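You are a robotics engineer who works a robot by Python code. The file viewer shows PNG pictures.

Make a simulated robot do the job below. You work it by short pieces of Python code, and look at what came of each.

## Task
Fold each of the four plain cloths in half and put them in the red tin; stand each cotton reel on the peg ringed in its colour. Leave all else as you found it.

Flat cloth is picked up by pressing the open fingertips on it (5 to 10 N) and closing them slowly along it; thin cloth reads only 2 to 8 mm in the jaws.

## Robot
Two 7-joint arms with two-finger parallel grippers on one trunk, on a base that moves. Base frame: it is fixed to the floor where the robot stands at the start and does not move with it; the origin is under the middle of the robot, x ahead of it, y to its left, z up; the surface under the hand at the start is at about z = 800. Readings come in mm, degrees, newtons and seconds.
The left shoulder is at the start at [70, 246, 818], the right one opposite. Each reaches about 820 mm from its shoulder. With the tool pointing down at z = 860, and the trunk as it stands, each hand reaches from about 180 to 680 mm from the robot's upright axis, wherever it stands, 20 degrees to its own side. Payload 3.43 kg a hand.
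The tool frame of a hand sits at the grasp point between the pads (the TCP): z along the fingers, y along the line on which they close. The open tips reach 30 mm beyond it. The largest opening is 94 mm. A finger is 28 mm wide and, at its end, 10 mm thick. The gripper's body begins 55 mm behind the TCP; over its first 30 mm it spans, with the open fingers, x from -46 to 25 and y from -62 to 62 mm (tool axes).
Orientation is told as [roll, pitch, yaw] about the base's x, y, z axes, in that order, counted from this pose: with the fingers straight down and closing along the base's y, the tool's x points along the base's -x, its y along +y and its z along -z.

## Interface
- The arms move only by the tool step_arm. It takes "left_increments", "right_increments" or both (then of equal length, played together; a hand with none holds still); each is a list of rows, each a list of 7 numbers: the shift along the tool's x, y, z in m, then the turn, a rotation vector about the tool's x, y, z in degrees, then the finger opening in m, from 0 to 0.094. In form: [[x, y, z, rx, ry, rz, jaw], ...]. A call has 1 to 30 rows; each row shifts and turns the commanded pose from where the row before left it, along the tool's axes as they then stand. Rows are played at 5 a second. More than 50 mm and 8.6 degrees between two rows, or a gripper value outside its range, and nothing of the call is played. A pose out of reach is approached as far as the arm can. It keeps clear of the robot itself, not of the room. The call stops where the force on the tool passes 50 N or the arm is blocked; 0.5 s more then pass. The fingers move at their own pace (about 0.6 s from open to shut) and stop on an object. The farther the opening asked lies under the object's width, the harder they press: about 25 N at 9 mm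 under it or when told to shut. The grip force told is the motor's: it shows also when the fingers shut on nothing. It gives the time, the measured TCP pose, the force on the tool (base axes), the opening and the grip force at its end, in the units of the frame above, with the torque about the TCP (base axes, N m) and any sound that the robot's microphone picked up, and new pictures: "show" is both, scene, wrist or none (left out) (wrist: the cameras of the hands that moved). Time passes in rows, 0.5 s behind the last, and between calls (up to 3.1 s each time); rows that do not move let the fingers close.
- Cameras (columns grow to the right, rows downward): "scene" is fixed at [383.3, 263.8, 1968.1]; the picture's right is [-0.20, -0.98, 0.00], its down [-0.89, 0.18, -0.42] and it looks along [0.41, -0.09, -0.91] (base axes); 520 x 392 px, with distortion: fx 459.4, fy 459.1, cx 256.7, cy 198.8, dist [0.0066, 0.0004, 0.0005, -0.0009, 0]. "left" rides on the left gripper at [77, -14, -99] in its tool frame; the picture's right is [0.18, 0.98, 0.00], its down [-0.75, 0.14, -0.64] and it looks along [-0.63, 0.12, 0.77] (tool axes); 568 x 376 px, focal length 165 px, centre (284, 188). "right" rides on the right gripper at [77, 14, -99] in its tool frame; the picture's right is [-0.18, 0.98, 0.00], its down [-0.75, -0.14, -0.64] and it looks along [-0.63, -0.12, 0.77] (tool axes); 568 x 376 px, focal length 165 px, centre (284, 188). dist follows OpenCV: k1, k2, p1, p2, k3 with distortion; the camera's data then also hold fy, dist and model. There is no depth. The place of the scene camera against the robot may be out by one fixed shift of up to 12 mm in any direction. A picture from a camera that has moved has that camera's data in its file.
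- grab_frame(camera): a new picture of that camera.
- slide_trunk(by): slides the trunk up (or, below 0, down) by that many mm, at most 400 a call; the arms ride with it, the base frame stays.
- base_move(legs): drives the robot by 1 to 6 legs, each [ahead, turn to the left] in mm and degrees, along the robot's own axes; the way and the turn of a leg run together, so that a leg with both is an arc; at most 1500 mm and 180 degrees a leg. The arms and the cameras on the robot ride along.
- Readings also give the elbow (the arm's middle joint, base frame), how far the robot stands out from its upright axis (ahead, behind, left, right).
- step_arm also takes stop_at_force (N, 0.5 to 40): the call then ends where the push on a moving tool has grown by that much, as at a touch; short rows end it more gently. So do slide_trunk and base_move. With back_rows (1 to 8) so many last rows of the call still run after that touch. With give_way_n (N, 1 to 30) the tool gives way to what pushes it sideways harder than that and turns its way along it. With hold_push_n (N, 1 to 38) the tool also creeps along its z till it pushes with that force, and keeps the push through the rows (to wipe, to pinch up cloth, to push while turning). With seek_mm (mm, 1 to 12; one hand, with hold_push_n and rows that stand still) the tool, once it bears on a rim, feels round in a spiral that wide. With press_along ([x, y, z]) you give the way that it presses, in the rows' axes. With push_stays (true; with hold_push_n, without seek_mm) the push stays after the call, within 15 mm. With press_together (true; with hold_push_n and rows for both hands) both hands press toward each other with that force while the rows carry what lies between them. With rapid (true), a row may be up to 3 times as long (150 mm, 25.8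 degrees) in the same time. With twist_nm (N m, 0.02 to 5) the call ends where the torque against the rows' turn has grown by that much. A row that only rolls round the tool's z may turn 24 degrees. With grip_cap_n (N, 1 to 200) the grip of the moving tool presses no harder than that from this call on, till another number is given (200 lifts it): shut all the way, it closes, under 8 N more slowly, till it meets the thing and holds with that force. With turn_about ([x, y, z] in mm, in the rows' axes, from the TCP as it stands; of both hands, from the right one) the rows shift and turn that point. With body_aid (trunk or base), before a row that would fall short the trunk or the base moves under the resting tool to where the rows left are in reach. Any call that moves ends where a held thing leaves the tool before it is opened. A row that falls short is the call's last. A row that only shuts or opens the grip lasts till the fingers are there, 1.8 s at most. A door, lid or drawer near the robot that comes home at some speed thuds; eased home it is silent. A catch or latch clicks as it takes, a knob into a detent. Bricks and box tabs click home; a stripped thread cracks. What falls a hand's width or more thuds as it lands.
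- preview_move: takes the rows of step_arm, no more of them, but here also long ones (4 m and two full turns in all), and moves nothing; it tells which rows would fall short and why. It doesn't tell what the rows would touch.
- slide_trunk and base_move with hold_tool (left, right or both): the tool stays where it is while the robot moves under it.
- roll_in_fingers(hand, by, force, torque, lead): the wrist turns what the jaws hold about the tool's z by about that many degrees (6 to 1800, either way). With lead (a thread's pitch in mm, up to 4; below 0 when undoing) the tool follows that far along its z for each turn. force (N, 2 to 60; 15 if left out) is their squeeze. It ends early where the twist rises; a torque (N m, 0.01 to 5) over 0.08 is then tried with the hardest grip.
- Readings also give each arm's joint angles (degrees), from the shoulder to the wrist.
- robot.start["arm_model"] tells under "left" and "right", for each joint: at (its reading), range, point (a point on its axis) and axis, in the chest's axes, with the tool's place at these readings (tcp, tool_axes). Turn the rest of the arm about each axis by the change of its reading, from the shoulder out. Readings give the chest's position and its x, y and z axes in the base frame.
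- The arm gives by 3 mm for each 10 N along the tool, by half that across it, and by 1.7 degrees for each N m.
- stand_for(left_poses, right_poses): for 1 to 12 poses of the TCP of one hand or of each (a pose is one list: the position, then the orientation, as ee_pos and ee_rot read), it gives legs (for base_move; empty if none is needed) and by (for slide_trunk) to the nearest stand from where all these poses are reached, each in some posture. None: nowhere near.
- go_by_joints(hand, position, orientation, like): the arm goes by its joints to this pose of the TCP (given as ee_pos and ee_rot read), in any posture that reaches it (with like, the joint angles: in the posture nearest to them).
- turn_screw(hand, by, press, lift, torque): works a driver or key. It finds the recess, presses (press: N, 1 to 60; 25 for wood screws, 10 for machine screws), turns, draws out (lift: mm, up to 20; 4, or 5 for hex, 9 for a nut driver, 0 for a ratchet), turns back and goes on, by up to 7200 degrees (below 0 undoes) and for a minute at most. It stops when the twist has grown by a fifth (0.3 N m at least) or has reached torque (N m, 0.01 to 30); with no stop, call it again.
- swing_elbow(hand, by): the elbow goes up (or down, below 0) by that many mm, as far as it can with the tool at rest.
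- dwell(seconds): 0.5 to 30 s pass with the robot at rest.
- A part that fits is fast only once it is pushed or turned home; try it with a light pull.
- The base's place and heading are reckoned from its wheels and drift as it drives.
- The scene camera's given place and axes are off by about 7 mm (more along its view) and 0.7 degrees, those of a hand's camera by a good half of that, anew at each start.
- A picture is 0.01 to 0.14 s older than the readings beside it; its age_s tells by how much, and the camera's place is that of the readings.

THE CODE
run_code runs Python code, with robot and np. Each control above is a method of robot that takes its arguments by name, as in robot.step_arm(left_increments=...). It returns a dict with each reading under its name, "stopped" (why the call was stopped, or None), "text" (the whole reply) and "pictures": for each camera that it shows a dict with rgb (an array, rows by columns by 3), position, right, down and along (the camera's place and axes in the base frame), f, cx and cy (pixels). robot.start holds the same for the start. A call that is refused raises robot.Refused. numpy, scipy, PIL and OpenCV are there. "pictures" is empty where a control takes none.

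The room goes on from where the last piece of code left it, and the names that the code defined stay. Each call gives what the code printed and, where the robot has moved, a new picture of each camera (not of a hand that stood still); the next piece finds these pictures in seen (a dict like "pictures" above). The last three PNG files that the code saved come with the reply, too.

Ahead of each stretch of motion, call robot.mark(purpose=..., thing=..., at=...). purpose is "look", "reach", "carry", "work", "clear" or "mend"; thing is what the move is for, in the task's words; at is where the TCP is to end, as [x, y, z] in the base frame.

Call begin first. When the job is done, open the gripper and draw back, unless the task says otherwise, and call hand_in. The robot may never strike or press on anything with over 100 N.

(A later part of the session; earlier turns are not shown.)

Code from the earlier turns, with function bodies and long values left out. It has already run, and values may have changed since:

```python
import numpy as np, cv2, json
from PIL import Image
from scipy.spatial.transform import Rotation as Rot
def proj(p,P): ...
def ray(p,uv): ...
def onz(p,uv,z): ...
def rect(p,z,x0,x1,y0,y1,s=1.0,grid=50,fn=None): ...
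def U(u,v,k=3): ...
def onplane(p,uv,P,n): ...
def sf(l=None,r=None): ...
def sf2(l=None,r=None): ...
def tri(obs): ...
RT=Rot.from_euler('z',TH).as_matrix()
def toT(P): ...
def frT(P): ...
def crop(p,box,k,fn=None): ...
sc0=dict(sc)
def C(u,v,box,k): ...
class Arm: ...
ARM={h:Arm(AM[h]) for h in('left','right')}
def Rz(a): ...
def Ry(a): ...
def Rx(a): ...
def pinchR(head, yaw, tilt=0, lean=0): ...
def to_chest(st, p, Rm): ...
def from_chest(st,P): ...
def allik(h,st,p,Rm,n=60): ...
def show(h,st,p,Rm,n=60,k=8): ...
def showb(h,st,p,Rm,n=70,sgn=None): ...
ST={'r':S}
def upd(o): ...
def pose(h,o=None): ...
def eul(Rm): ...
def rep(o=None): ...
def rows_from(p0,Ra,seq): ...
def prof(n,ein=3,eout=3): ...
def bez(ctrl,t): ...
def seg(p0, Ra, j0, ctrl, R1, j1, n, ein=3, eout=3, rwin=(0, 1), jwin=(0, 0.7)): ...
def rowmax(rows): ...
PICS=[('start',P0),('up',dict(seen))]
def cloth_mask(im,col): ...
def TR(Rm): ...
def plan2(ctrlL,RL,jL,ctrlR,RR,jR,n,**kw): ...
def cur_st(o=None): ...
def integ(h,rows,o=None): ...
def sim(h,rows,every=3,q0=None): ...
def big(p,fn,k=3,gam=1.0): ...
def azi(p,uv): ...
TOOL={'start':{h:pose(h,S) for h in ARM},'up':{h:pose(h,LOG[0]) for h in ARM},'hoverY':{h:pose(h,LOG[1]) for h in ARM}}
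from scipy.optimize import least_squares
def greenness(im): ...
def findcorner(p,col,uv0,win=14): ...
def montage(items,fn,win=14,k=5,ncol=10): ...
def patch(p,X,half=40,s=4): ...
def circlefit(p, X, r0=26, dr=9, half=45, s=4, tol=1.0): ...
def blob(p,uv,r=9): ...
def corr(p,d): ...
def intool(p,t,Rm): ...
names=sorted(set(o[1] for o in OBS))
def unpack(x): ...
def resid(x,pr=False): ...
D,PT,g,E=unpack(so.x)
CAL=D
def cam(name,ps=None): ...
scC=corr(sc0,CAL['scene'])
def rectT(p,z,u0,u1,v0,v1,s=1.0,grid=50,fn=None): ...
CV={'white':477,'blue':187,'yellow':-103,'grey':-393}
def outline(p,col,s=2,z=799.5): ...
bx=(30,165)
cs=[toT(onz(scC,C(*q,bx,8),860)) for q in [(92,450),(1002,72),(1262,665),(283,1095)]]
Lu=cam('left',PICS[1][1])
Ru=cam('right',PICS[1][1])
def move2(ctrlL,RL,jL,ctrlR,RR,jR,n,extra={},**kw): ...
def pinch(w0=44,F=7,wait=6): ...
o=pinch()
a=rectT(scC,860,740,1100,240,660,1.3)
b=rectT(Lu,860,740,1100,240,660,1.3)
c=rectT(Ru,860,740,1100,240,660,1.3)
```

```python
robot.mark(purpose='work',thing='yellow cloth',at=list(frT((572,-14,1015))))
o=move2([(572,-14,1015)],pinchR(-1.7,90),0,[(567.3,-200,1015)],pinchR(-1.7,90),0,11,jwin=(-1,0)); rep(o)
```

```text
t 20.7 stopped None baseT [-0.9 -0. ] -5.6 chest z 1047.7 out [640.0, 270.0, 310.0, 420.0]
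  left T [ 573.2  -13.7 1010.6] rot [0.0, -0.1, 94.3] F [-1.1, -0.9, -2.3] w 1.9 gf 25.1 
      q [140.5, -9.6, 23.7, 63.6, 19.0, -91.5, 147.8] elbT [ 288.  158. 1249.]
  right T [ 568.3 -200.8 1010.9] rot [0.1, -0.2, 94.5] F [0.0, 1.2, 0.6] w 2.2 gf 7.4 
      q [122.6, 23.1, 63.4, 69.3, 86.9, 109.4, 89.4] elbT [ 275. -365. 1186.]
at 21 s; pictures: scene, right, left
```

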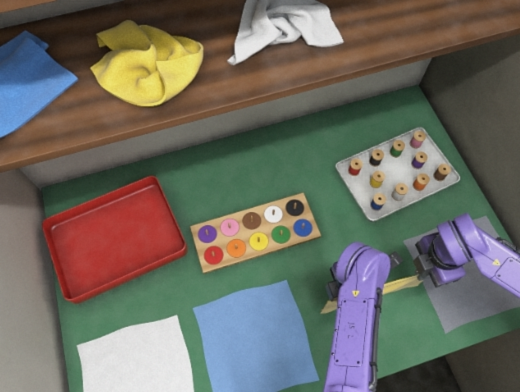

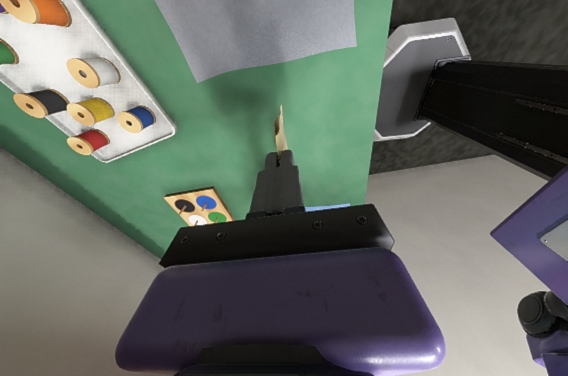

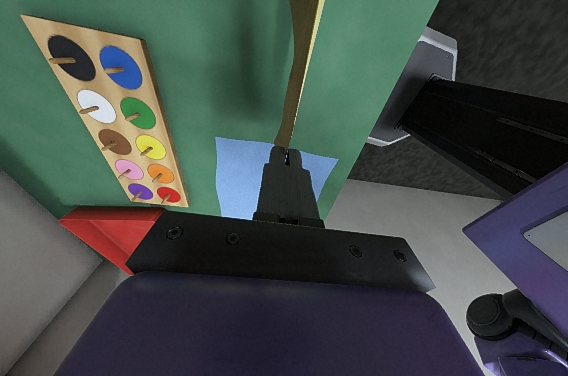

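```python
PICS.append(('liftY',dict(seen))); TOOL['liftY']={h:pose(h) for h in ARM}
Lc,Rc=cam('left'),cam('right')
for X in (60,100,140): print(X,onplane(Lc,(462,227),np.array([X,0,0]),np.array([1,0,0])),onplane(Rc,(490,231),np.array([X,0,0]),np.array([1,0,0])))
print(tri([(Lc,(462,227)),(Rc,(490,231))]))
def arcend(st,legs):
    x,y,h=st[:3]; h=np.radians(h); path=[]
    for a,t in legs:
        t=np.radians(t)
        for i in range(20):
            x+=a/20*np.cos(h+t/40); y+=a/20*np.sin(h+t/40); h+=t/20; path.append((x,y,np.degrees(h)))
    return np.array(path)
def two_legs(st,goal,a1):
    f=lambda z:(arcend(st,[[a1,z[0]],[z[1],goal[2]-st[2]-z[0]]])[-1,:2]-goal[:2])
    z=least_squares(f,[0,np.sign(a1 or 1)*100]).x
    return [[float(a1),round(float(z[0]),1)],[round(float(z[1]),1),round(float(goal[2]-st[2]-z[0]),1)]]
def baseT(o=None):
    b=(o or ST['r'])['robot x, y, heading']; t=toT([b[0],b[1],0]); return np.array([t[0],t[1],b[2]-5.7])
print(baseT(),two_legs(baseT(),np.array([350,140,22]),80))
```

```text
60 [ 60.  184.4 850.9] [ 60.  211.3 848.6]
100 [100.  168.2 870. ] [100.  177.2 869.5]
140 [140.  152.1 889.1] [140.  143.  890.5]
(array([119.9, 160.2, 879.7]), [array([0.1, 0.1]), array([-0.1, -0.1])])
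[-0.9 -0.  -5.6] [[80.0, 32.8], [300.8, -5.2]]
at 21 s; pictures: none, as the robot has not moved
```

```python
robot.mark(purpose='carry',thing='yellow cloth',at=list(frT((863,394,1011))))
o=upd(robot.base_move(legs=two_legs(baseT(),np.array([350,140,22]),80))); rep(o)
```

```text
t 25.1 stopped None baseT [344.7 130.7] 21.5 chest z 1047.7 out [640.0, 270.0, 310.0, 420.0]
  left T [ 862.8  383.  1009.7] rot [0.0, -0.1, 121.5] F [0.0, -1.1, -0.4] w 1.9 gf 25.2 
      q [140.5, -9.7, 23.7, 63.7, 19.0, -91.5, 147.7] elbT [ 531.  406. 1249.]
  right T [ 943.9  214.1 1010.1] rot [0.2, -0.2, 121.6] F [-0.2, 0.9, 0.8] w 2.2 gf 6.8 
      q [122.6, 23.2, 63.5, 69.5, 86.9, 109.4, 89.5] elbT [ 757.  -66. 1186.]
at 25 s; pictures: scene, right, left
```

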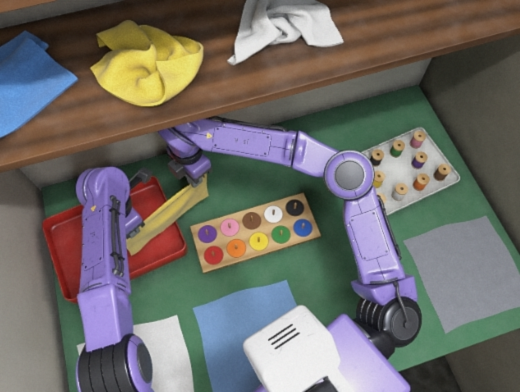

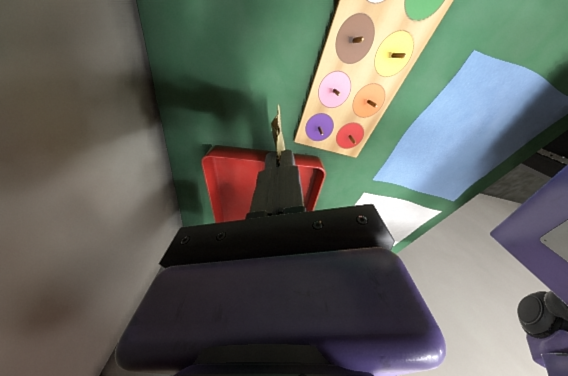

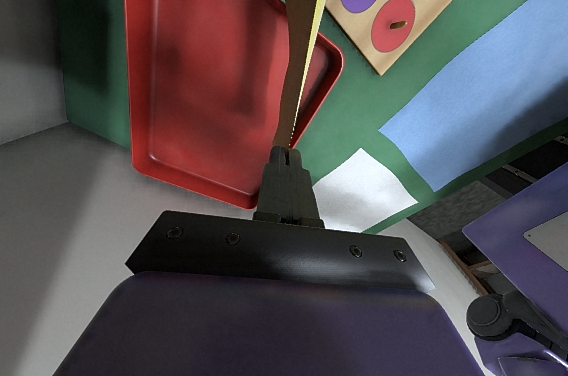

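```python
RT0=RT.copy(); OFF=np.zeros(3); HD=5.7
WT={n:PT[n]@RT0 for n in names}   # landmarks in table frame
def toT(P): return (np.asarray(P,float)-OFF)@RT
def frT(P): return np.asarray(P,float)@RT.T+OFF
def toTd(d): return np.asarray(d,float)@RT
def camT(name,ps=None):
    p=cam(name,ps); q=dict(p)
    if name=='scene':
        for k in('position','right','down','along'): q[k]=p[k]@RT0
    else:
        q['position']=toT(p['position'])
        for k in('right','down','along'): q[k]=toTd(p[k])
    return q
def baseT(o=None):
    b=(o or ST['r'])['robot x, y, heading']; t=toT([b[0],b[1],0]); return np.array([t[0],t[1],b[2]-HD])
def cur_st(o=None):
    o=o or ST['r']; c=toT(o['chest position']); ax=np.array(o['chest axes'])[0]
    return (c[0],c[1],np.degrees(np.arctan2(ax[1],ax[0]))-HD,c[2])
def fit2d(W,M):
    W=np.array(W)[:,:2];M=np.array(M)[:,:2]; cw,cm=W.mean(0),M.mean(0)
    H=(W-cw).T@(M-cm); a=np.arctan2(H[0,1]-H[1,0],H[0,0]+H[1,1]); Rr=Rz(np.degrees(a))
    t=np.r_[cm,0]-Rr@np.r_[cw,0]; res=(np.c_[W,np.zeros(len(W))]@Rr.T+t)[:,:2]-M
    return np.degrees(a),t,res
def apply_fix(a,t):
    global RT,OFF,HD
    OFF=OFF+RT@t; RT=RT@Rz(a); HD+=a
def landmarks(hands=('left','right'),discs=True,corners=(),maxd=450):
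    W=[];M=[];items=[]
    for h in hands:
        p=camT(h)
        for n,X in WT.items():
            if (X-p['position'])@p['along']<20 or np.linalg.norm(X-p['position'])>maxd: continue
            uv=proj(p,X)
            if not(6<uv[0]<562 and 6<uv[1]<370): continue
            if n.startswith('d_') and discs:
                o_=circlefit(p,X,r0=25,dr=11)
                if o_ and o_[2]>62: W.append(X);M.append(o_[0]); items.append((p,proj(p,o_[0]),f'{len(W)-1}{h[0]} {n}'))
            elif n[:-1] in corners or n in corners:
                q=findcorner(p,n[:-1],uv)
                if q is not None: W.append(X);M.append(onz(p,q,X[2])); items.append((p,q,f'{len(W)-1}{h[0]} {n}'))
    return np.array(W),np.array(M),items
W,M,items=landmarks(corners=('blue','white'))
for w,m,i in zip(W,M,items): print(i[2],w[:2],(m-w)[:2])
montage(items,'m1.png')
```

```text
0l blue0 [696.7 308.8] [-1.9  0.6]
1l d_red [809.6 220.7] [-0.8  1. ]
2l white1 [692.5 349.8] [-1.3  0.6]
3r blue0 [696.7 308.8] [-2.3  0.9]
4r blue1 [692.4  59.9] [-1.3  0.7]
5r d_brown [871.3  96.1] [-0.3  2.1]
6r d_orange [809.5 158.5] [-0.7  1.8]
7r d_pink [871.4 158.4] [-0.4  2. ]
8r d_purple [871.5 220.5] [-0.6  1.8]
9r d_red [809.6 220.7] [-0.8  1.4]
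10r d_yellow [809.2  96.5] [0.7 1.5]
at 25 s; pictures: m1.png
```

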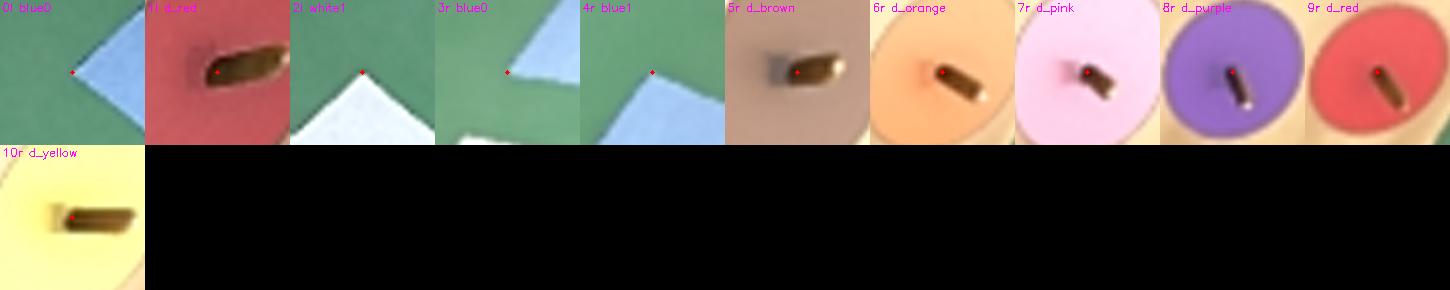

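```python
a_,t_,res=fit2d(W,M); print(a_,t_,np.abs(res).max()); apply_fix(a_,t_)
PICS.append(('tin1',dict(seen)))
TC=np.array([932,451,0.]); TA=7.8
def tinP(s,l,z): return TC+Rz(TA)@[s,l,z]
def tinview(p,z,s=2.0):
    q=dict(p); q['position']=(p['position']-TC)@Rz(TA)
    for k in('right','down','along'): q[k]=p[k]@Rz(TA)
    return rect(q,z,-150,150,-190,190,s,50)
Image.fromarray(np.hstack([tinview(camT('left'),849),tinview(camT('right'),849)])).save('t1.png')
def tips2tcp(p,Rm): return np.asarray(p)-30*Rm[:,2]
def lay_seq(h,l,s0,s1,zf,n1=12,n2=13,t0=28,t1=12,lean=0):
    p0,Ra=pose(h); R1=pinchR(TA,90,t0,lean); R2=pinchR(TA,90,t1,lean)
    c=[tips2tcp(tinP(s0+12,l,zf+195),R1),tips2tcp(tinP(s0,l,zf+122),R1)]
    a=seg(p0,Ra,0,[frT(x) for x in c],TR(R1),0,n1,eout=2,rwin=(0,0.85))
    c=[tips2tcp(tinP(s0-55,l,zf+75),R1),tips2tcp(tinP(s1,l,zf+12),R2)]
    b=seg(a[-1][0],a[-1][1],0,[frT(x) for x in c],TR(R2),0,n2,ein=1,eout=3,rwin=(0.2,1))
    return rows_from(p0,Ra,a+b)
rl=lay_seq('left',80,85,-58,803); rr=lay_seq('right',-107,85,-58,803)
print(rowmax(rl),rowmax(rr)); sim('left',rl,2); sim('right',rr,2)
print(robot.preview_move(left_increments=rl,right_increments=rr)['text'])
```

```text
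0.3515484759776334 [ 0.4 -3.5  0. ] 1.2550456266656056
(np.float64(25.5), np.float64(4.2), 25) (np.float64(21.1), np.float64(4.3), 25)
   left 0 True [140. -10.  23.  63.  18. -91. 147.] elb [ 534.  408. 1248.] wr [ 866.  384. 1200.] tcp [ 868.  385. 1010.]
   left 2 True [138.  -8.  22.  61.  15. -87. 141.] elb [ 539.  416. 1242.] wr [ 872.  403. 1201.] tcp [ 888.  408. 1012.]
   left 4 True [135.  -6.  21.  56.   9. -80. 131.] elb [ 548.  431. 1230.] wr [ 882.  437. 1198.] tcp [ 921.  447. 1012.]
   left 6 True [130.  -4.  20.  51.   5. -72. 121.] elb [ 557.  449. 1212.] wr [ 891.  474. 1186.] tcp [ 953.  485. 1007.]
   left 8 True [124.  -1.  19.  46.   0. -63. 110.] elb [ 567.  467. 1188.] wr [ 899.  511. 1160.] tcp [983. 523. 990.]
   left 10 True [120.  -0.  19.  44.  -1. -58. 106.] elb [ 575.  476. 1168.] wr [ 904.  528. 1124.] tcp [992. 540. 957.]
   left 12 True [121.   0.  18.  48.  -2. -55. 105.] elb [ 571.  478. 1174.] wr [ 898.  527. 1115.] tcp [986. 539. 947.]
   left 14 True [126.   2.  17.  61.  -5. -47. 104.] elb [ 558.  481. 1196.] wr [ 875.  524. 1095.] tcp [962. 536. 927.]
   left 16 True [128.   2.  16.  67.  -5. -46. 105.] elb [ 552.  483. 1204.] wr [ 861.  522. 1080.] tcp [937. 532. 906.]
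   left 18 True [129.   3.  15.  72.  -5. -46. 105.] elb [ 547.  484. 1210.] wr [ 847.  520. 1065.] tcp [912. 529. 886.]
   left 20 True [130.   3.  15.  77.  -5. -46. 106.] elb [ 543.  485. 1214.] wr [ 834.  518. 1049.] tcp [887. 526. 867.]
   left 22 True [131.   4.  14.  81.  -6. -46. 106.] elb [ 541.  486. 1216.] wr [ 822.  517. 1035.] tcp [865. 523. 850.]
   left 24 True [131.   4.  14.  82.  -6. -46. 106.] elb [ 541.  487. 1217.] wr [ 818.  516. 1030.] tcp [857. 522. 844.]
   right 0 True [122.  23.  64.  69.  87. 109.  90.] elb [ 758.  -64. 1185.] wr [ 946.  214. 1200.] tcp [ 947.  215. 1010.]
   right 2 True [121.  20.  65.  66.  85. 105.  95.] elb [ 758.  -47. 1182.] wr [ 944.  232. 1201.] tcp [ 959.  237. 1012.]
   right 4 True [119.  14.  66.  59.  83. 100. 103.] elb [ 757.  -15. 1176.] wr [ 942.  264. 1198.] tcp [ 980.  274. 1012.]
   right 6 True [116.   7.  66.  52.  80.  94. 110.] elb [ 753.   19. 1164.] wr [ 938.  298. 1185.] tcp [1000.  310. 1006.]
   right 8 True [112.   1.  65.  46.  76.  87. 120.] elb [ 748.   50. 1146.] wr [ 932.  331. 1157.] tcp [1016.  343.  986.]
   right 10 True [109.  -1.  64.  46.  74.  84. 125.] elb [ 749.   59. 1131.] wr [ 929.  343. 1123.] tcp [1017.  355.  956.]
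   right 12 True [109.   0.  64.  49.  73.  83. 128.] elb [ 752.   54. 1131.] wr [ 923.  342. 1115.] tcp [1012.  354.  947.]
   right 14 True [110.   4.  63.  59.  72.  81. 135.] elb [ 757.   37. 1136.] wr [ 900.  339. 1095.] tcp [987. 351. 927.]
   right 16 True [110.   5.  64.  64.  72.  82. 137.] elb [ 761.   30. 1134.] wr [ 887.  337. 1080.] tcp [962. 347. 906.]
   right 18 True [109.   7.  64.  69.  73.  83. 140.] elb [ 764.   24. 1130.] wr [ 873.  335. 1065.] tcp [937. 344. 886.]
   right 20 True [108.   8.  65.  73.  74.  83. 142.] elb [ 768.   19. 1125.] wr [ 859.  333. 1049.] tcp [912. 340. 867.]
   right 22 True [107.   9.  65.  76.  75.  83. 144.] elb [ 770.   16. 1120.] wr [ 848.  331. 1035.] tcp [890. 337. 850.]
   right 24 True [106.   9.  65.  77.  76.  83. 144.] elb [ 771.   15. 1117.] wr [ 844.  331. 1030.] tcp [883. 336. 844.]
every row is in reach
at 26 s; pictures: scene, t1.png
```

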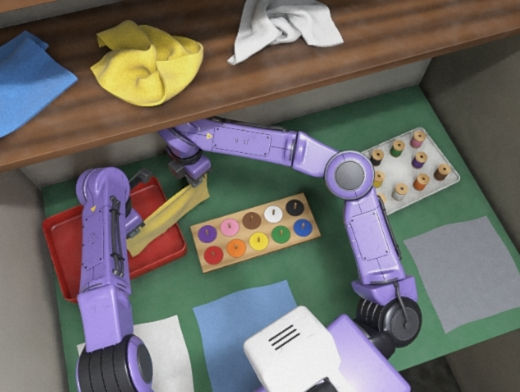

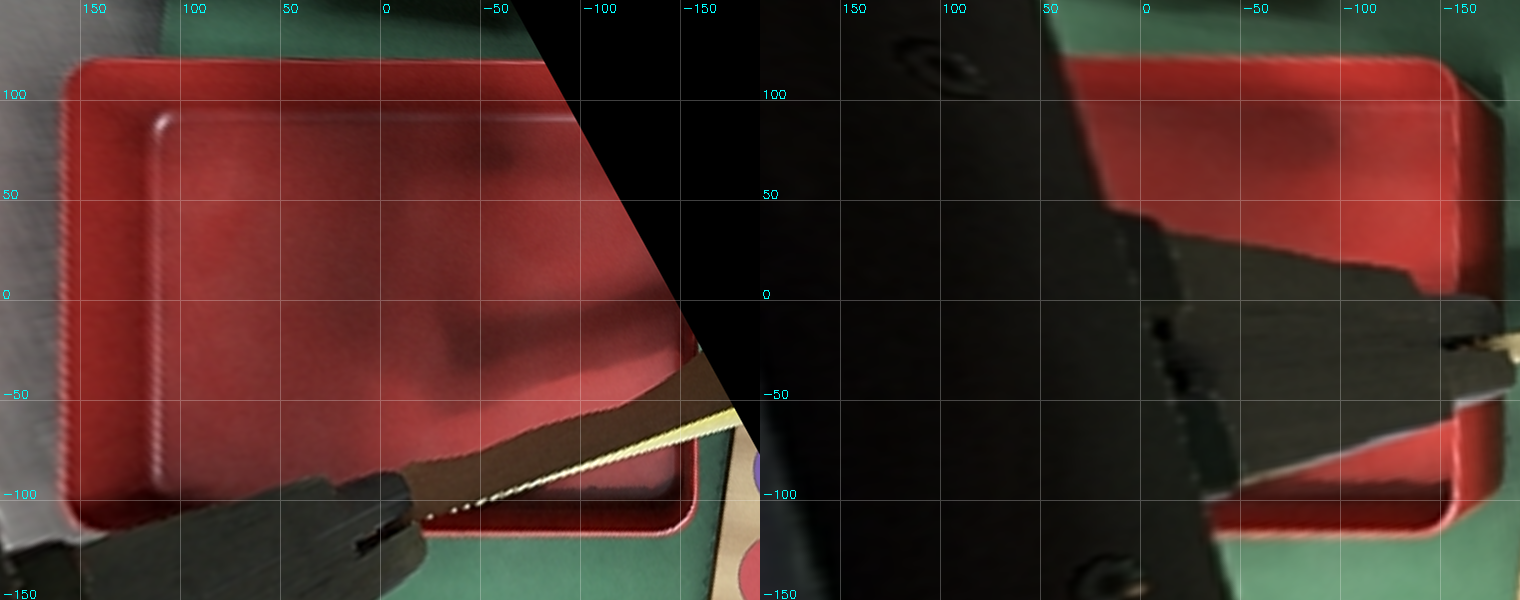

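```python
def pair_rows(make):
    # both hands ride rigidly on one middle frame
    pl,Rl=pose('left'); pr,Rr=pose('right'); pm=(pl+pr)/2; d=np.linalg.norm(pr-pl)/2
    Rm=Rot.from_matrix([Rl,Rr]).mean().as_matrix(); seq=make(pm,Rm); n=len(seq)
    dl=Rm.T@(pl-pm); dr=Rm.T@(pr-pm); out=[]
    for (p0,Ra,d0,sg) in[(pl,Rl,dl,-1),(pr,Rr,dr,1)]:
        s=[]
        for i,(p,R_,j) in enumerate(seq):
            a=min(1,(i+1)/8); s.append((p+R_@((1-a)*d0+a*np.array([sg*d,0,0])),R_,j))
        out.append(rows_from(p0,Ra,s))
    return out
def lay_rows(l,s0,s1,zf,n1=12,n2=14,t0=28,t1=12):
    R1=pinchR(TA,90,t0); R2=pinchR(TA,90,t1)
    def make(p0,Ra):
        c=[tips2tcp(tinP(s0+12,l,max(zf+195,998)),R1),tips2tcp(tinP(s0,l,zf+124),R1)]
        a=seg(p0,Ra,0,[frT(x) for x in c],TR(R1),0,n1,eout=3,rwin=(0,0.8))
        c=[tips2tcp(tinP(s0-55,l,zf+77),R1),tips2tcp(tinP(s1,l,zf+12),R2)]
        return a+seg(a[-1][0],a[-1][1],0,[frT(x) for x in c],TR(R2),0,n2,ein=1,eout=3,rwin=(0.2,1))
    return pair_rows(make)
rl,rr=lay_rows(-6,85,-58,803)
print(rowmax(rl),rowmax(rr)); pv=robot.preview_move(left_increments=rl,right_increments=rr)['text']; print(pv)
if pv.startswith('every row'):
    robot.mark(purpose='carry',thing='yellow cloth',at=list(frT(tinP(-64,87,844))))
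    o=upd(robot.step_arm(left_increments=rl,right_increments=rr)); rep(o)
```

```text
(np.float64(28.5), np.float64(4.8), 26) (np.float64(24.1), np.float64(4.8), 26)
every row is in reach
t 32.1 stopped None baseT [345.  132.1] 21.6 chest z 1047.1 out [660.0, 270.0, 320.0, 330.0]
  left T [855.7 528.8 844.5] rot [-11.9, 0.0, 104.1] F [0.1, -0.3, 0.4] w 1.9 gf 25.3 
      q [131.3, 3.9, 12.7, 81.8, -4.2, -46.1, 104.8] elbT [ 539.  487. 1216.]
  right T [880.9 343.9 844.3] rot [-12.2, -0.1, 104.0] F [0.5, -0.2, 1.6] w 2.2 gf 6.9 
      q [105.4, 7.9, 66.2, 75.2, 74.4, 84.1, 143.8] elbT [ 770.   20. 1113.]
at 32 s; pictures: scene, right, left
```

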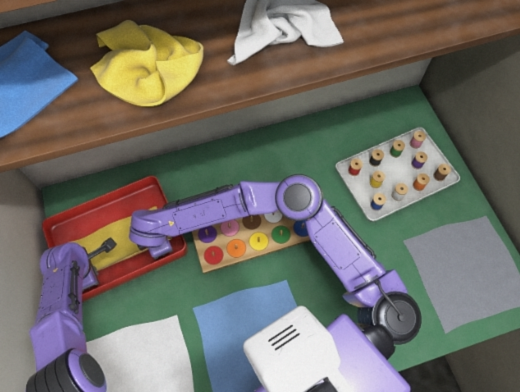

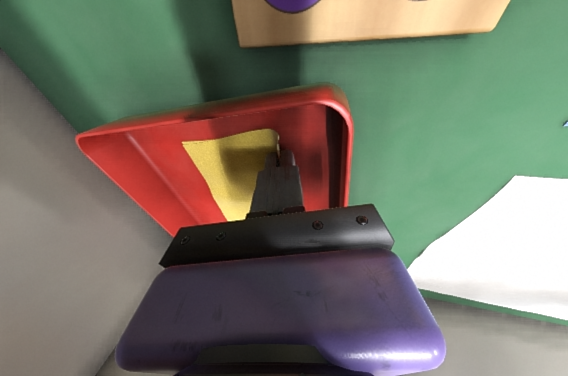

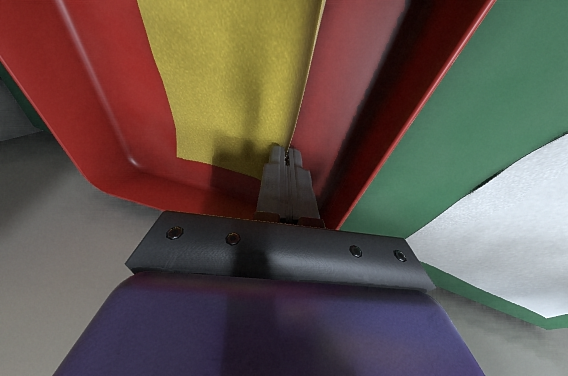

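```python
def chest_map(stA,stB,p,Rm):
    # pose (T frame) wanted at stand B -> the same pose against the chest at stand A
    pc,Rc=to_chest(stB,p,Rm); return from_chest(stA,pc),Rz(stA[2])@Rc
def release_rows(nxt,jaw=44,n=10,open_to=20):
    out=[]
    for h in('left','right'):
        p0,Ra=pose(h); b=TR(Rz(TA))
        s=[(p0,Ra,10),(p0,Ra,open_to),(p0+b@[-2,0,1],Ra,open_to),(p0+b@[-6,0,6],Ra,open_to),(p0+b@[-9,0,16],Ra,open_to)]
        p1,R1=nxt[h]; p1=frT(p1); c0=s[-1][0]+[0,0,max(60,p1[2]-s[-1][0][2]-10)]
        s+=seg(s[-1][0],Ra,open_to,[c0,p1],TR(R1),jaw,n,ein=1,eout=3,rwin=(0.25,1),jwin=(0.3,0.9))
        out.append(rows_from(p0,Ra,s))
    return out
def simT(h,st,poses,q,every=1,tag=''):
    A=ARM[h]
    for i,(p,Rm) in enumerate(poses):
        pc,Rc=to_chest(st,p,Rm); q,ok=A.ik(pc,Rc,q); pts=from_chest(st,A.fk(q)[2])
        if i%every==0 or i==len(poses)-1 or not ok: print('  ',tag,h,i,ok,q.round(),'elb',pts[3].round(),'wr',pts[5].round())
    return q
stA=cur_st(); stW=(150,58,32,stA[3])
pre={'left':(np.array([572,530,925.]),pinchR(0,90)),'right':(np.array([570,354,925.]),pinchR(0,90))}
nxt={h:chest_map(stA,stW,*pre[h]) for h in pre}; print({h:nxt[h][0] for h in nxt})
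rl,rr=release_rows(nxt,n=8); print(rowmax(rl),rowmax(rr))
ql=sim('left',rl,4); qr=sim('right',rr,4)
simT('left',stW,[pre['left'],((573,558,830),pinchR(-1.6,90)),((573,545,1011),pinchR(0,90))],ql)
simT('right',stW,[pre['right'],((568,382,830),pinchR(-1.6,90)),((568,369,1011),pinchR(0,90))],qr)
print(robot.preview_move(left_increments=rl,right_increments=rr)['text'])
def one_arc(st,goal_h,length): return [[length,goal_h-st[2]]]
print(arcend(baseT(),[[-212,10.4]])[-1])
```

```text
{'left': array([850.2, 519.1, 925. ]), 'right': array([815. , 346.6, 925. ])}
(np.float64(11.6), np.float64(5.2), 13) (np.float64(17.1), np.float64(5.2), 13)
   left 0 True [131.   4.  13.  82.  -4. -46. 105.] elb [ 539.  488. 1216.] wr [ 817.  523. 1030.] tcp [856. 529. 844.]
   left 4 True [135.   4.  13.  85.  -4. -47. 105.] elb [ 529.  487. 1229.] wr [ 808.  522. 1046.] tcp [847. 528. 860.]
   left 8 True [135.   6.  16.  78.  -1. -63. 102.] elb [ 524.  492. 1232.] wr [ 826.  525. 1089.] tcp [847. 526. 900.]
   left 12 True [132.   6.  20.  70.   3. -79.  98.] elb [ 533.  491. 1222.] wr [ 850.  519. 1115.] tcp [850. 519. 925.]
   right 0 True [105.   8.  66.  75.  74.  84. 144.] elb [ 770.   21. 1113.] wr [ 841.  338. 1030.] tcp [881. 344. 844.]
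   right 4 True [107.   9.  67.  78.  75.  85. 144.] elb [ 768.   16. 1123.] wr [ 832.  337. 1046.] tcp [872. 343. 860.]
   right 8 True [112.   8.  70.  76.  80.  95. 146.] elb [ 761.   17. 1145.] wr [ 830.  343. 1101.] tcp [851. 344. 913.]
   right 12 True [112.   8.  73.  77.  84.  99. 156.] elb [ 760.   17. 1148.] wr [ 815.  347. 1115.] tcp [815. 347. 925.]
    left 0 True [132.   6.  20.  70.   3. -79.  98.] elb [ 266.  442. 1222.] wr [ 572.  530. 1115.]
    left 1 True [121.   7.  18.  66.  -3. -69.  91.] elb [ 288.  463. 1171.] wr [ 573.  558. 1020.]
    left 2 True [136.   6.  21.  60.  10. -95. 102.] elb [ 256.  438. 1235.] wr [ 573.  545. 1201.]
    right 0 True [112.   8.  73.  77.  84.  99. 156.] elb [ 578.   20. 1148.] wr [ 570.  354. 1115.]
    right 1 True [101.   2.  70.  70.  81.  90. 161.] elb [ 573.   54. 1094.] wr [ 568.  382. 1020.]
    right 2 True [120.   3.  74.  66.  87. 110. 146.] elb [ 550.   34. 1184.] wr [ 568.  369. 1201.]
every row is in reach
[155.5  37.8  31.6]
at 32 s; pictures: scene
```

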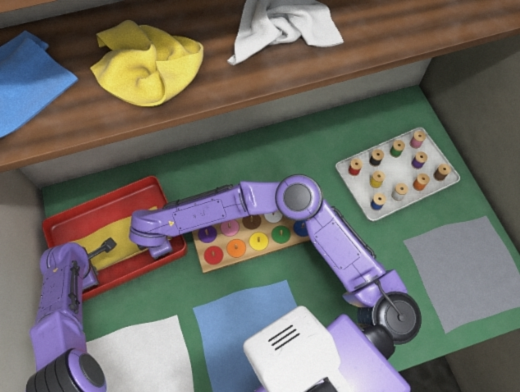

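```python
legs=[[-208,10.0]]; e=arcend(baseT(),legs)[-1]; stW=(*e,stA[3])
pre={'left':(np.array([575,520,925.]),pinchR(0,90)),'right':(np.array([573,344,925.]),pinchR(0,90))}
nxt={h:chest_map(stA,stW,*pre[h]) for h in pre}; print(e,{h:nxt[h][0] for h in nxt})
rl,rr=release_rows(nxt,n=7); print(rowmax(rl),rowmax(rr))
robot.mark(purpose='clear',thing='yellow cloth',at=list(frT(nxt['left'][0])))
o=upd(robot.step_arm(left_increments=rl,right_increments=rr,show='both')); rep(o)
Image.fromarray(np.hstack([tinview(camT('left',o['pictures']),805),tinview(camT('right',o['pictures']),805)])).save('t2.png')
```

```text
[158.7  40.2  31.2] {'left': array([840.9, 534.3, 925. ]), 'right': array([807.9, 361.4, 925. ])}
(np.float64(14.1), np.float64(6.2), 12) (np.float64(22.2), np.float64(6.2), 12)
t 36.0 stopped None baseT [345.  132.1] 21.6 chest z 1048.3 out [660.0, 270.0, 340.0, 320.0]
  left T [840.5 534.5 925.4] rot [-0.3, -0.1, 85.5] F [-0.5, 0.0, -0.9] w 43.0 gf 0.1 
      q [133.8, 7.7, 18.8, 72.0, 1.1, -77.3, 96.9] elbT [ 525.  500. 1227.]
  right T [808.1 361.4 925.7] rot [0.0, 0.1, 85.6] F [0.4, -0.2, 0.6] w 43.1 gf 0.1 
      q [111.3, 5.2, 73.5, 74.3, 84.0, 99.5, 155.4] elbT [ 756.   31. 1146.]
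at 36 s; pictures: scene, right, left, t2.png
```

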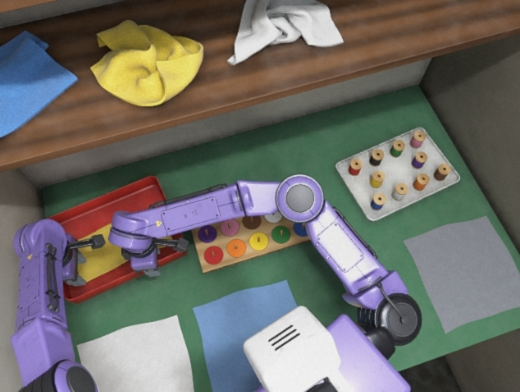

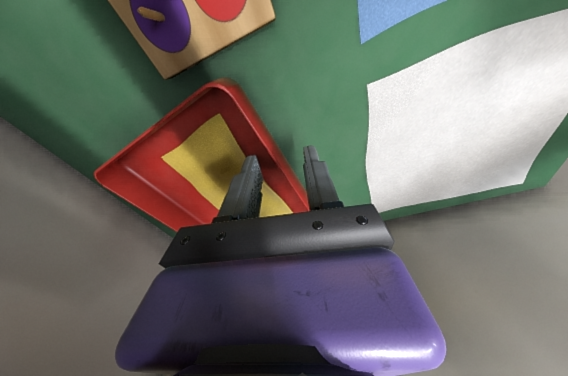

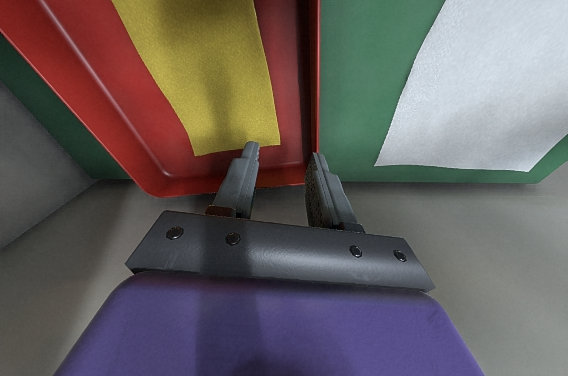

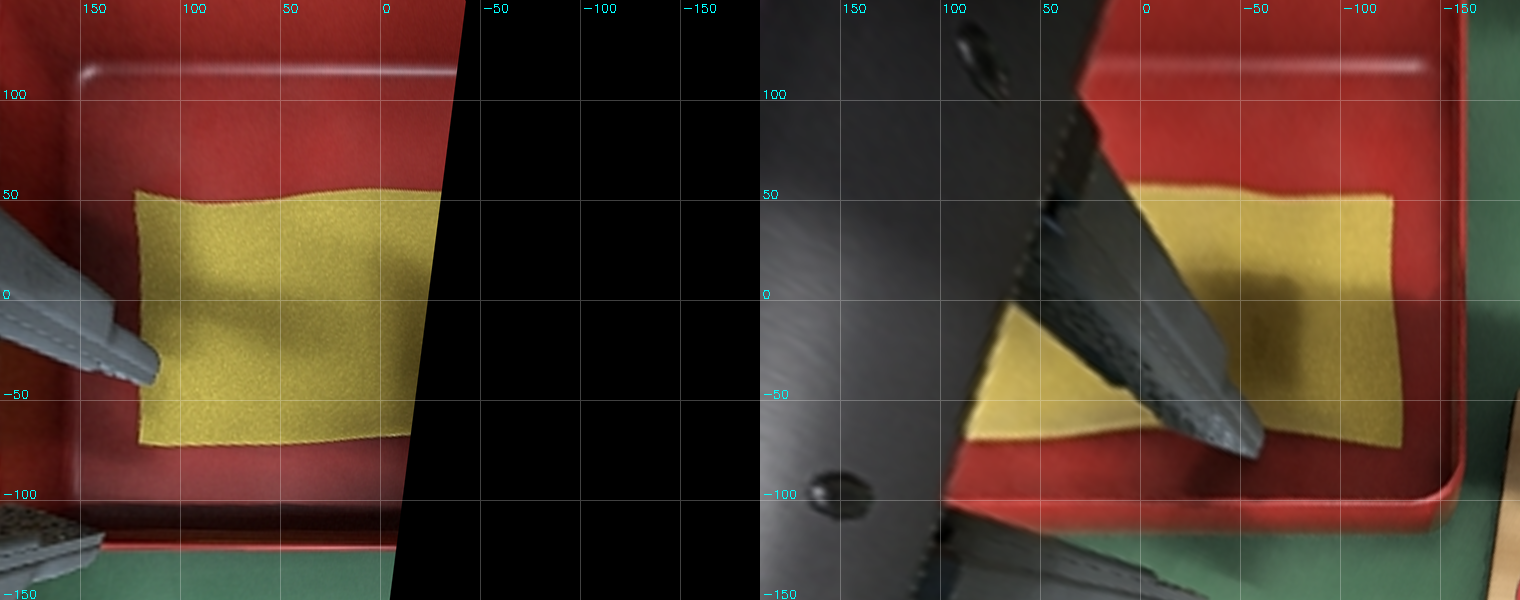

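```python
robot.mark(purpose='reach',thing='white cloth',at=list(frT((573,557,830))))
o=upd(robot.base_move(legs=legs)); rep(o)
```

```text
t 38.2 stopped None baseT [161.   43.7] 31.7 chest z 1048.3 out [660.0, 270.0, 340.0, 320.0]
  left T [577.8 524.2 924.5] rot [-0.3, -0.1, 95.8] F [-1.2, 0.3, -1.1] w 43.0 gf 0.1 
      q [133.7, 7.7, 18.8, 72.1, 1.2, -77.2, 96.9] elbT [ 272.  433. 1227.]
  right T [576.4 347.8 925. ] rot [0.1, 0.1, 95.8] F [0.2, 0.3, 0.7] w 43.1 gf 0.0 
      q [111.3, 5.2, 73.5, 74.4, 83.9, 99.5, 155.5] elbT [ 583.   13. 1146.]
at 38 s; pictures: scene, right, left
```

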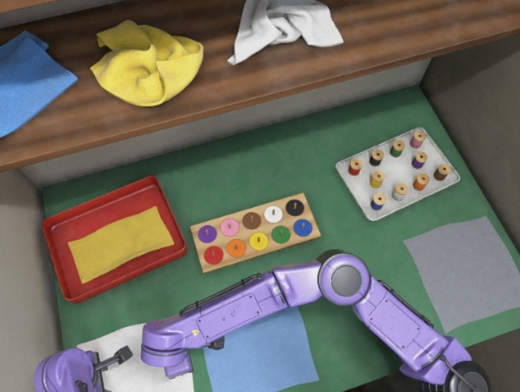

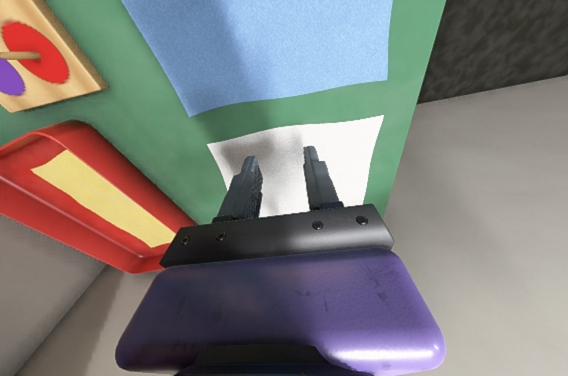

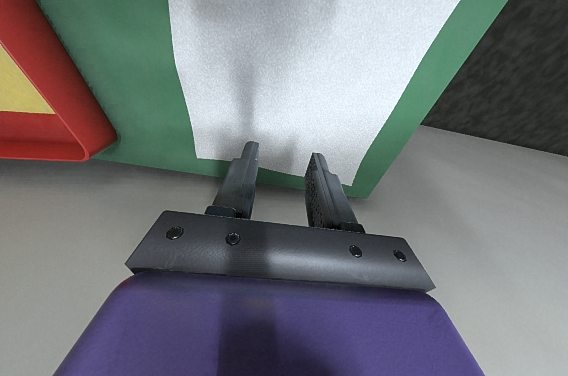

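```python
W,M,items=landmarks(corners=('blue','white'))
for w,m,i in zip(W,M,items): print(i[2],w[:2],(m-w)[:2])
montage(items,'m2.png')
Image.fromarray(np.hstack([rect(camT(h),799.5,400,740,310,650,2.2) for h in('left','right')])).save('w1.png')
```

```text
0l white0 [697.9 598.4] [-1.5 -0.6]
1l white3 [444.3 607.2] [-0.7 -1.4]
2r blue0 [696.7 308.8] [-0.1  0.8]
3r blue3 [444.  316.4] [-0.4 -0.6]
4r d_red [809.6 220.7] [-0.  -0.3]
5r white0 [697.9 598.4] [ 2.4 23.9]
6r white1 [692.5 349.8] [ 0.5 -0.2]
7r white2 [439.8 356.9] [ 0.1 -0.5]
8r white3 [444.3 607.2] [ -1.8 -19.9]
at 38 s; pictures: m2.png, w1.png
```

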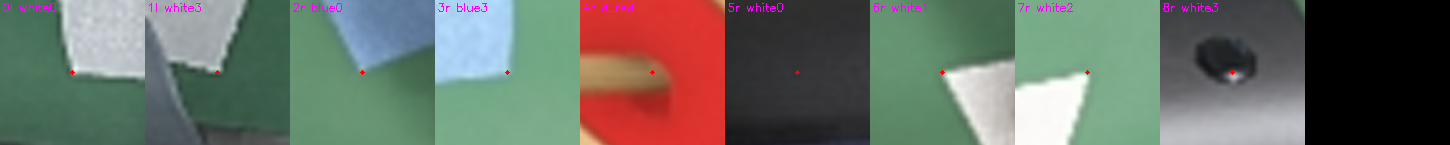

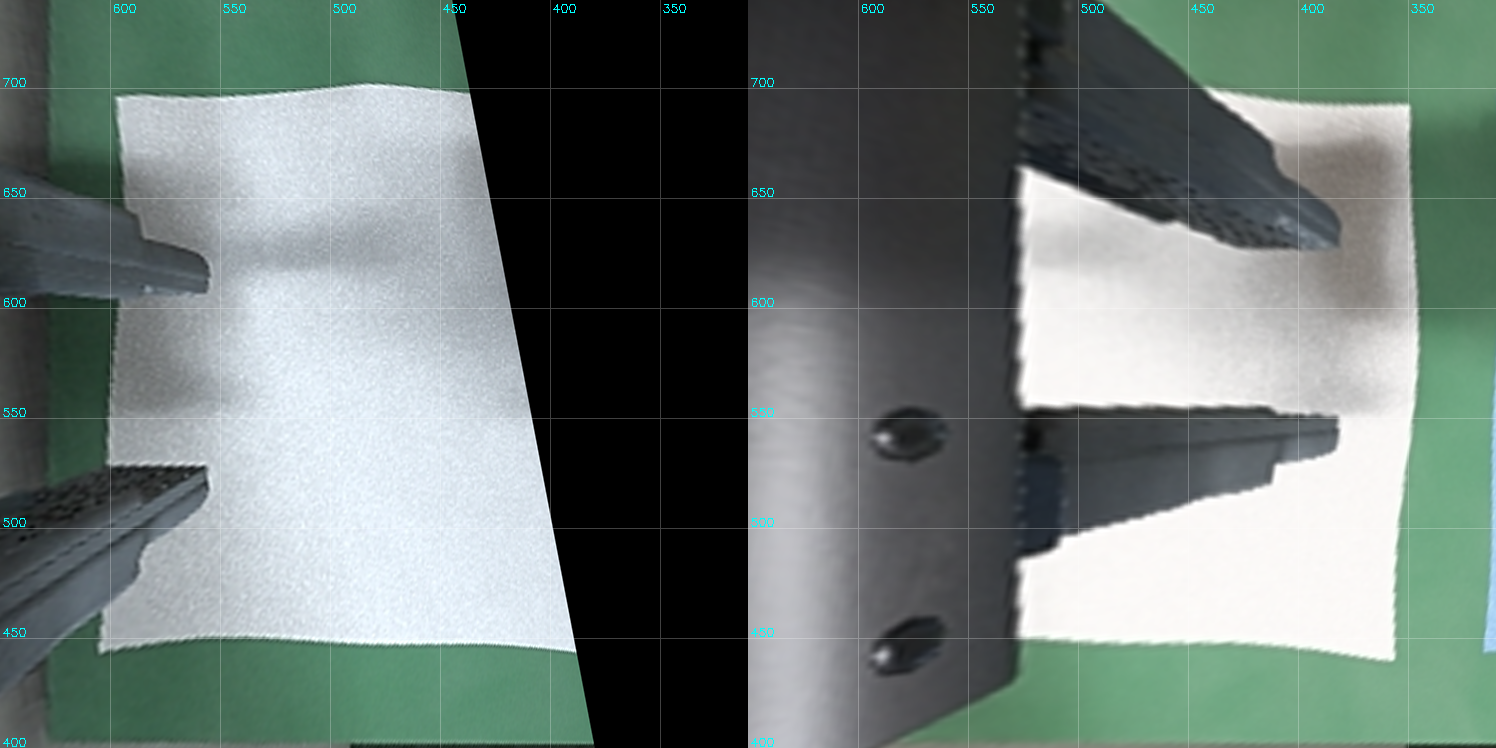

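```python
a=rect(camT('scene'),1115,450,720,250,660,2.5)
for h in ARM:
    p=toT(pose(h)[0]); cv2.circle(a,(int((660-p[1])*2.5),int((720-p[0])*2.5)),125,(255,0,0),1)
Image.fromarray(a).save('w2.png')
rl,rr=plan2([(573,559,880),(573,559,834.5)],pinchR(-1.5,90),44,[(568.4,380,880),(568.4,380,834.5)],pinchR(-1.5,90),44,7)
sim('left',rl);sim('right',rr); print(robot.preview_move(left_increments=rl,right_increments=rr)['text'])
```

```text
left 0 True [133.   8.  19.  72.   1. -77.  96.] elb [ 274.  436. 1225.] wr [ 576.  527. 1110.] tcp [577. 527. 920.]
   left 3 True [127.  10.  17.  70.  -2. -72.  92.] elb [ 285.  453. 1197.] wr [ 573.  554. 1059.] tcp [574. 554. 869.]
   left 6 True [123.  10.  17.  69.  -4. -68.  90.] elb [ 293.  458. 1179.] wr [ 573.  559. 1025.] tcp [573. 559. 834.]
   right 0 True [111.   5.  73.  74.  84.  99. 156.] elb [ 583.   17. 1143.] wr [ 576.  351. 1111.] tcp [576. 351. 921.]
   right 3 True [104.  -1.  72.  68.  82.  95. 158.] elb [ 575.   44. 1112.] wr [ 570.  376. 1058.] tcp [570. 375. 868.]
   right 6 True [101.  -2.  71.  66.  81.  91. 160.] elb [ 573.   51. 1093.] wr [ 568.  380. 1025.] tcp [568. 380. 834.]
every row is in reach
at 38 s; pictures: scene, w2.png
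```

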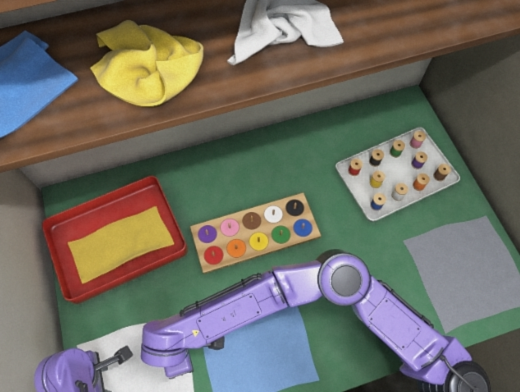

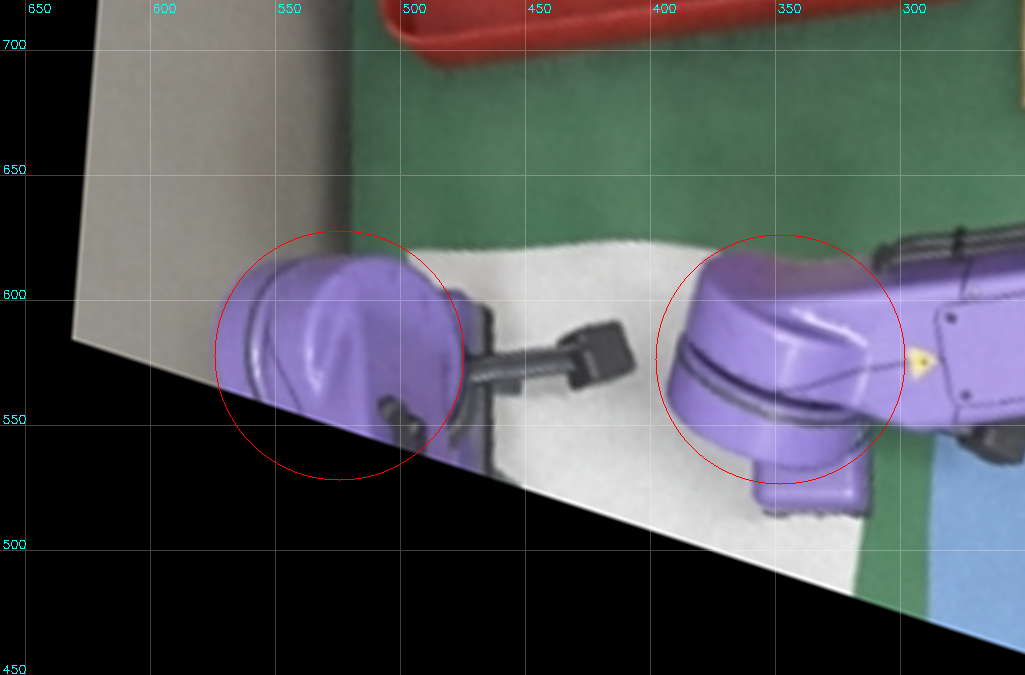

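```python
o=upd(robot.step_arm(left_increments=rl,right_increments=rr)); rep(o)
if o['stopped'] is None:
    robot.mark(purpose='work',thing='white cloth',at=list(frT((573,559,831))))
    o=pinch(wait=5); rep(o)
    Image.fromarray(np.hstack([rect(camT(h,o['pictures'] or None) if o['pictures'] else camT(h,{h:robot.grab_frame(camera=h)['pictures'][h]}),799.5,400,740,310,650,2.2) for h in('left','right')])).save('w3.png')
```

```text
t 40.0 stopped None baseT [161.1  43.7] 31.7 chest z 1048.3 out [680.0, 270.0, 350.0, 310.0]
  left T [572.6 558.9 834.7] rot [-0.1, 0.1, 94.3] F [-0.2, -0.8, -0.8] w 43.0 gf 0.1 
      q [122.9, 9.2, 15.9, 68.6, -3.1, -67.6, 88.6] elbT [ 293.  456. 1180.]
  right T [568.6 379.4 835.1] rot [-0.1, -0.2, 94.8] F [0.1, 0.0, 1.1] w 43.1 gf 0.0 
      q [100.8, -1.9, 70.8, 66.6, 80.8, 91.4, 160.0] elbT [ 574.   49. 1093.]
t 46.0 stopped None baseT [161.1  43.7] 31.7 chest z 1048.3 out [670.0, 270.0, 350.0, 310.0]
  left T [571.4 558.3 831.1] rot [-0.1, -0.2, 94.5] F [-1.9, -1.8, 6.7] w 1.9 gf 24.8 
      q [122.5, 8.9, 15.5, 68.6, -3.2, -66.9, 88.5] elbT [ 295.  456. 1179.]
  right T [566.9 379.4 831.6] rot [-0.2, -0.3, 94.4] F [-0.4, 2.1, 6.5] w 1.9 gf 25.1 
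      q [100.2, -2.0, 70.7, 66.5, 80.5, 91.0, 160.7] elbT [ 574.   50. 1090.]
at 46 s; pictures: scene, right, left, w3.png
```

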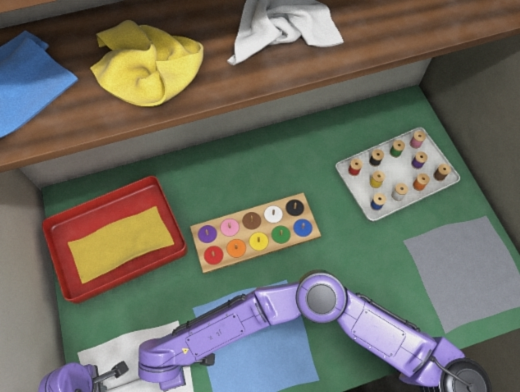

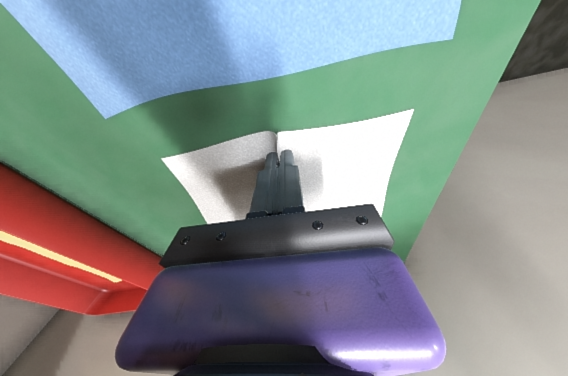

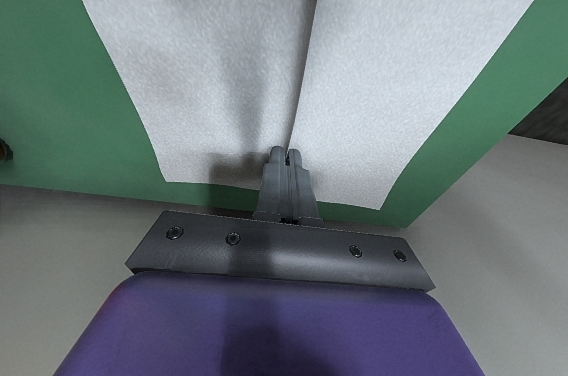

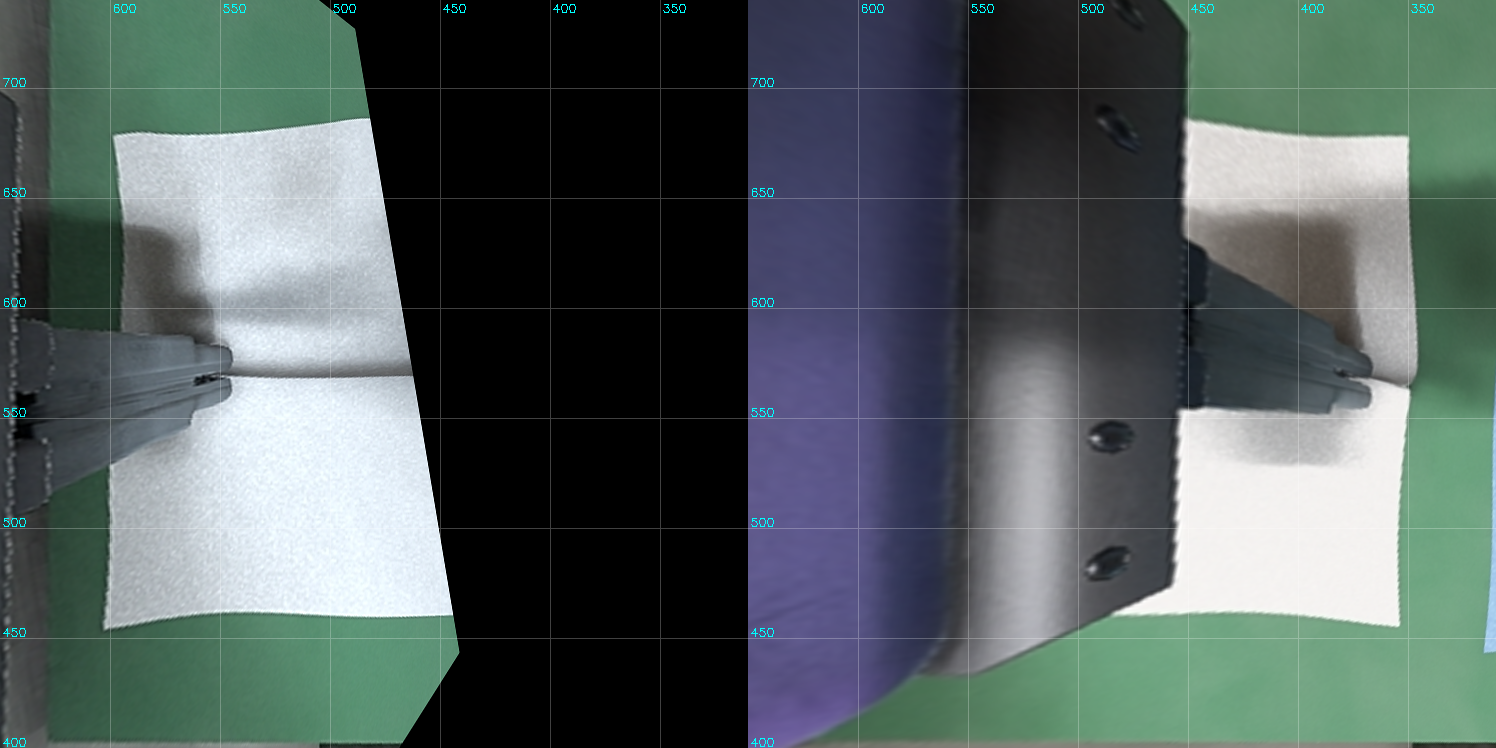

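```python
def lift_rows(dxy,head,z=1017,n=11):
    def make(p0,Ra):
        t=toT(p0); return seg(p0,Ra,0,[frT([t[0],t[1],z-30]),frT([t[0],t[1],z-20]),frT([t[0]+dxy[0],t[1]+dxy[1],z])],TR(pinchR(head,90)),0,n,rwin=(0.6,1))
    return pair_rows(make)
rl,rr=lift_rows((0,-35),5); print(rowmax(rl),rowmax(rr))
robot.mark(purpose='work',thing='white cloth',at=list(frT((563,523,1013))))
o=upd(robot.step_arm(left_increments=rl,right_increments=rr)); rep(o)
print(two_legs(baseT(),np.array([350,138,22]),100),arcend(baseT(),[[211,-9.7]])[-1])
if o['stopped'] is None and min(o['left_width'],o['right_width'])>1.2:
    robot.mark(purpose='carry',thing='white cloth',at=list(frT((830,535,1013))))
    o=upd(robot.base_move(legs=[[211,-9.7]])); rep(o)
```

```text
(np.float64(26.0), np.float64(2.2), 11) (np.float64(26.0), np.float64(2.2), 11)
t 48.8 stopped None baseT [161.1  43.7] 31.7 chest z 1047.9 out [650.0, 270.0, 340.0, 310.0]
  left T [ 562.5  524.4 1012.3] rot [0.2, 0.3, 101.2] F [-0.7, -0.4, -0.8] w 1.9 gf 25.0 
      q [142.0, 7.3, 17.3, 69.5, 10.4, -90.6, 104.4] elbT [ 250.  417. 1258.]
  right T [ 579.1  345.9 1013.2] rot [0.2, 0.2, 100.9] F [0.1, 0.6, 0.4] w 1.9 gf 25.0 
      q [119.4, 3.7, 75.4, 67.7, 85.9, 110.7, 140.9] elbT [ 564.   11. 1184.]
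[[100.0, -4.7], [111.4, -4.6]] [349.7 137.7  21.6]
t 50.9 stopped None baseT [350.7 138.3] 21.7 chest z 1047.9 out [660.0, 270.0, 340.0, 310.0]
  left T [ 828.9  543.6 1011.7] rot [0.3, 0.4, 91.4] F [-0.5, 0.2, -1.2] w 1.9 gf 25.1 
      q [142.0, 7.2, 17.3, 69.3, 10.5, -90.6, 104.5] elbT [ 502.  491. 1258.]
  right T [ 814.1  365.4 1012.5] rot [0.2, 0.3, 91.2] F [-0.1, 0.1, 0.8] w 1.9 gf 24.6 
      q [119.4, 3.6, 75.4, 67.7, 85.9, 110.7, 140.9] elbT [ 741.   39. 1184.]
at 51 s; pictures: scene, right, left
```

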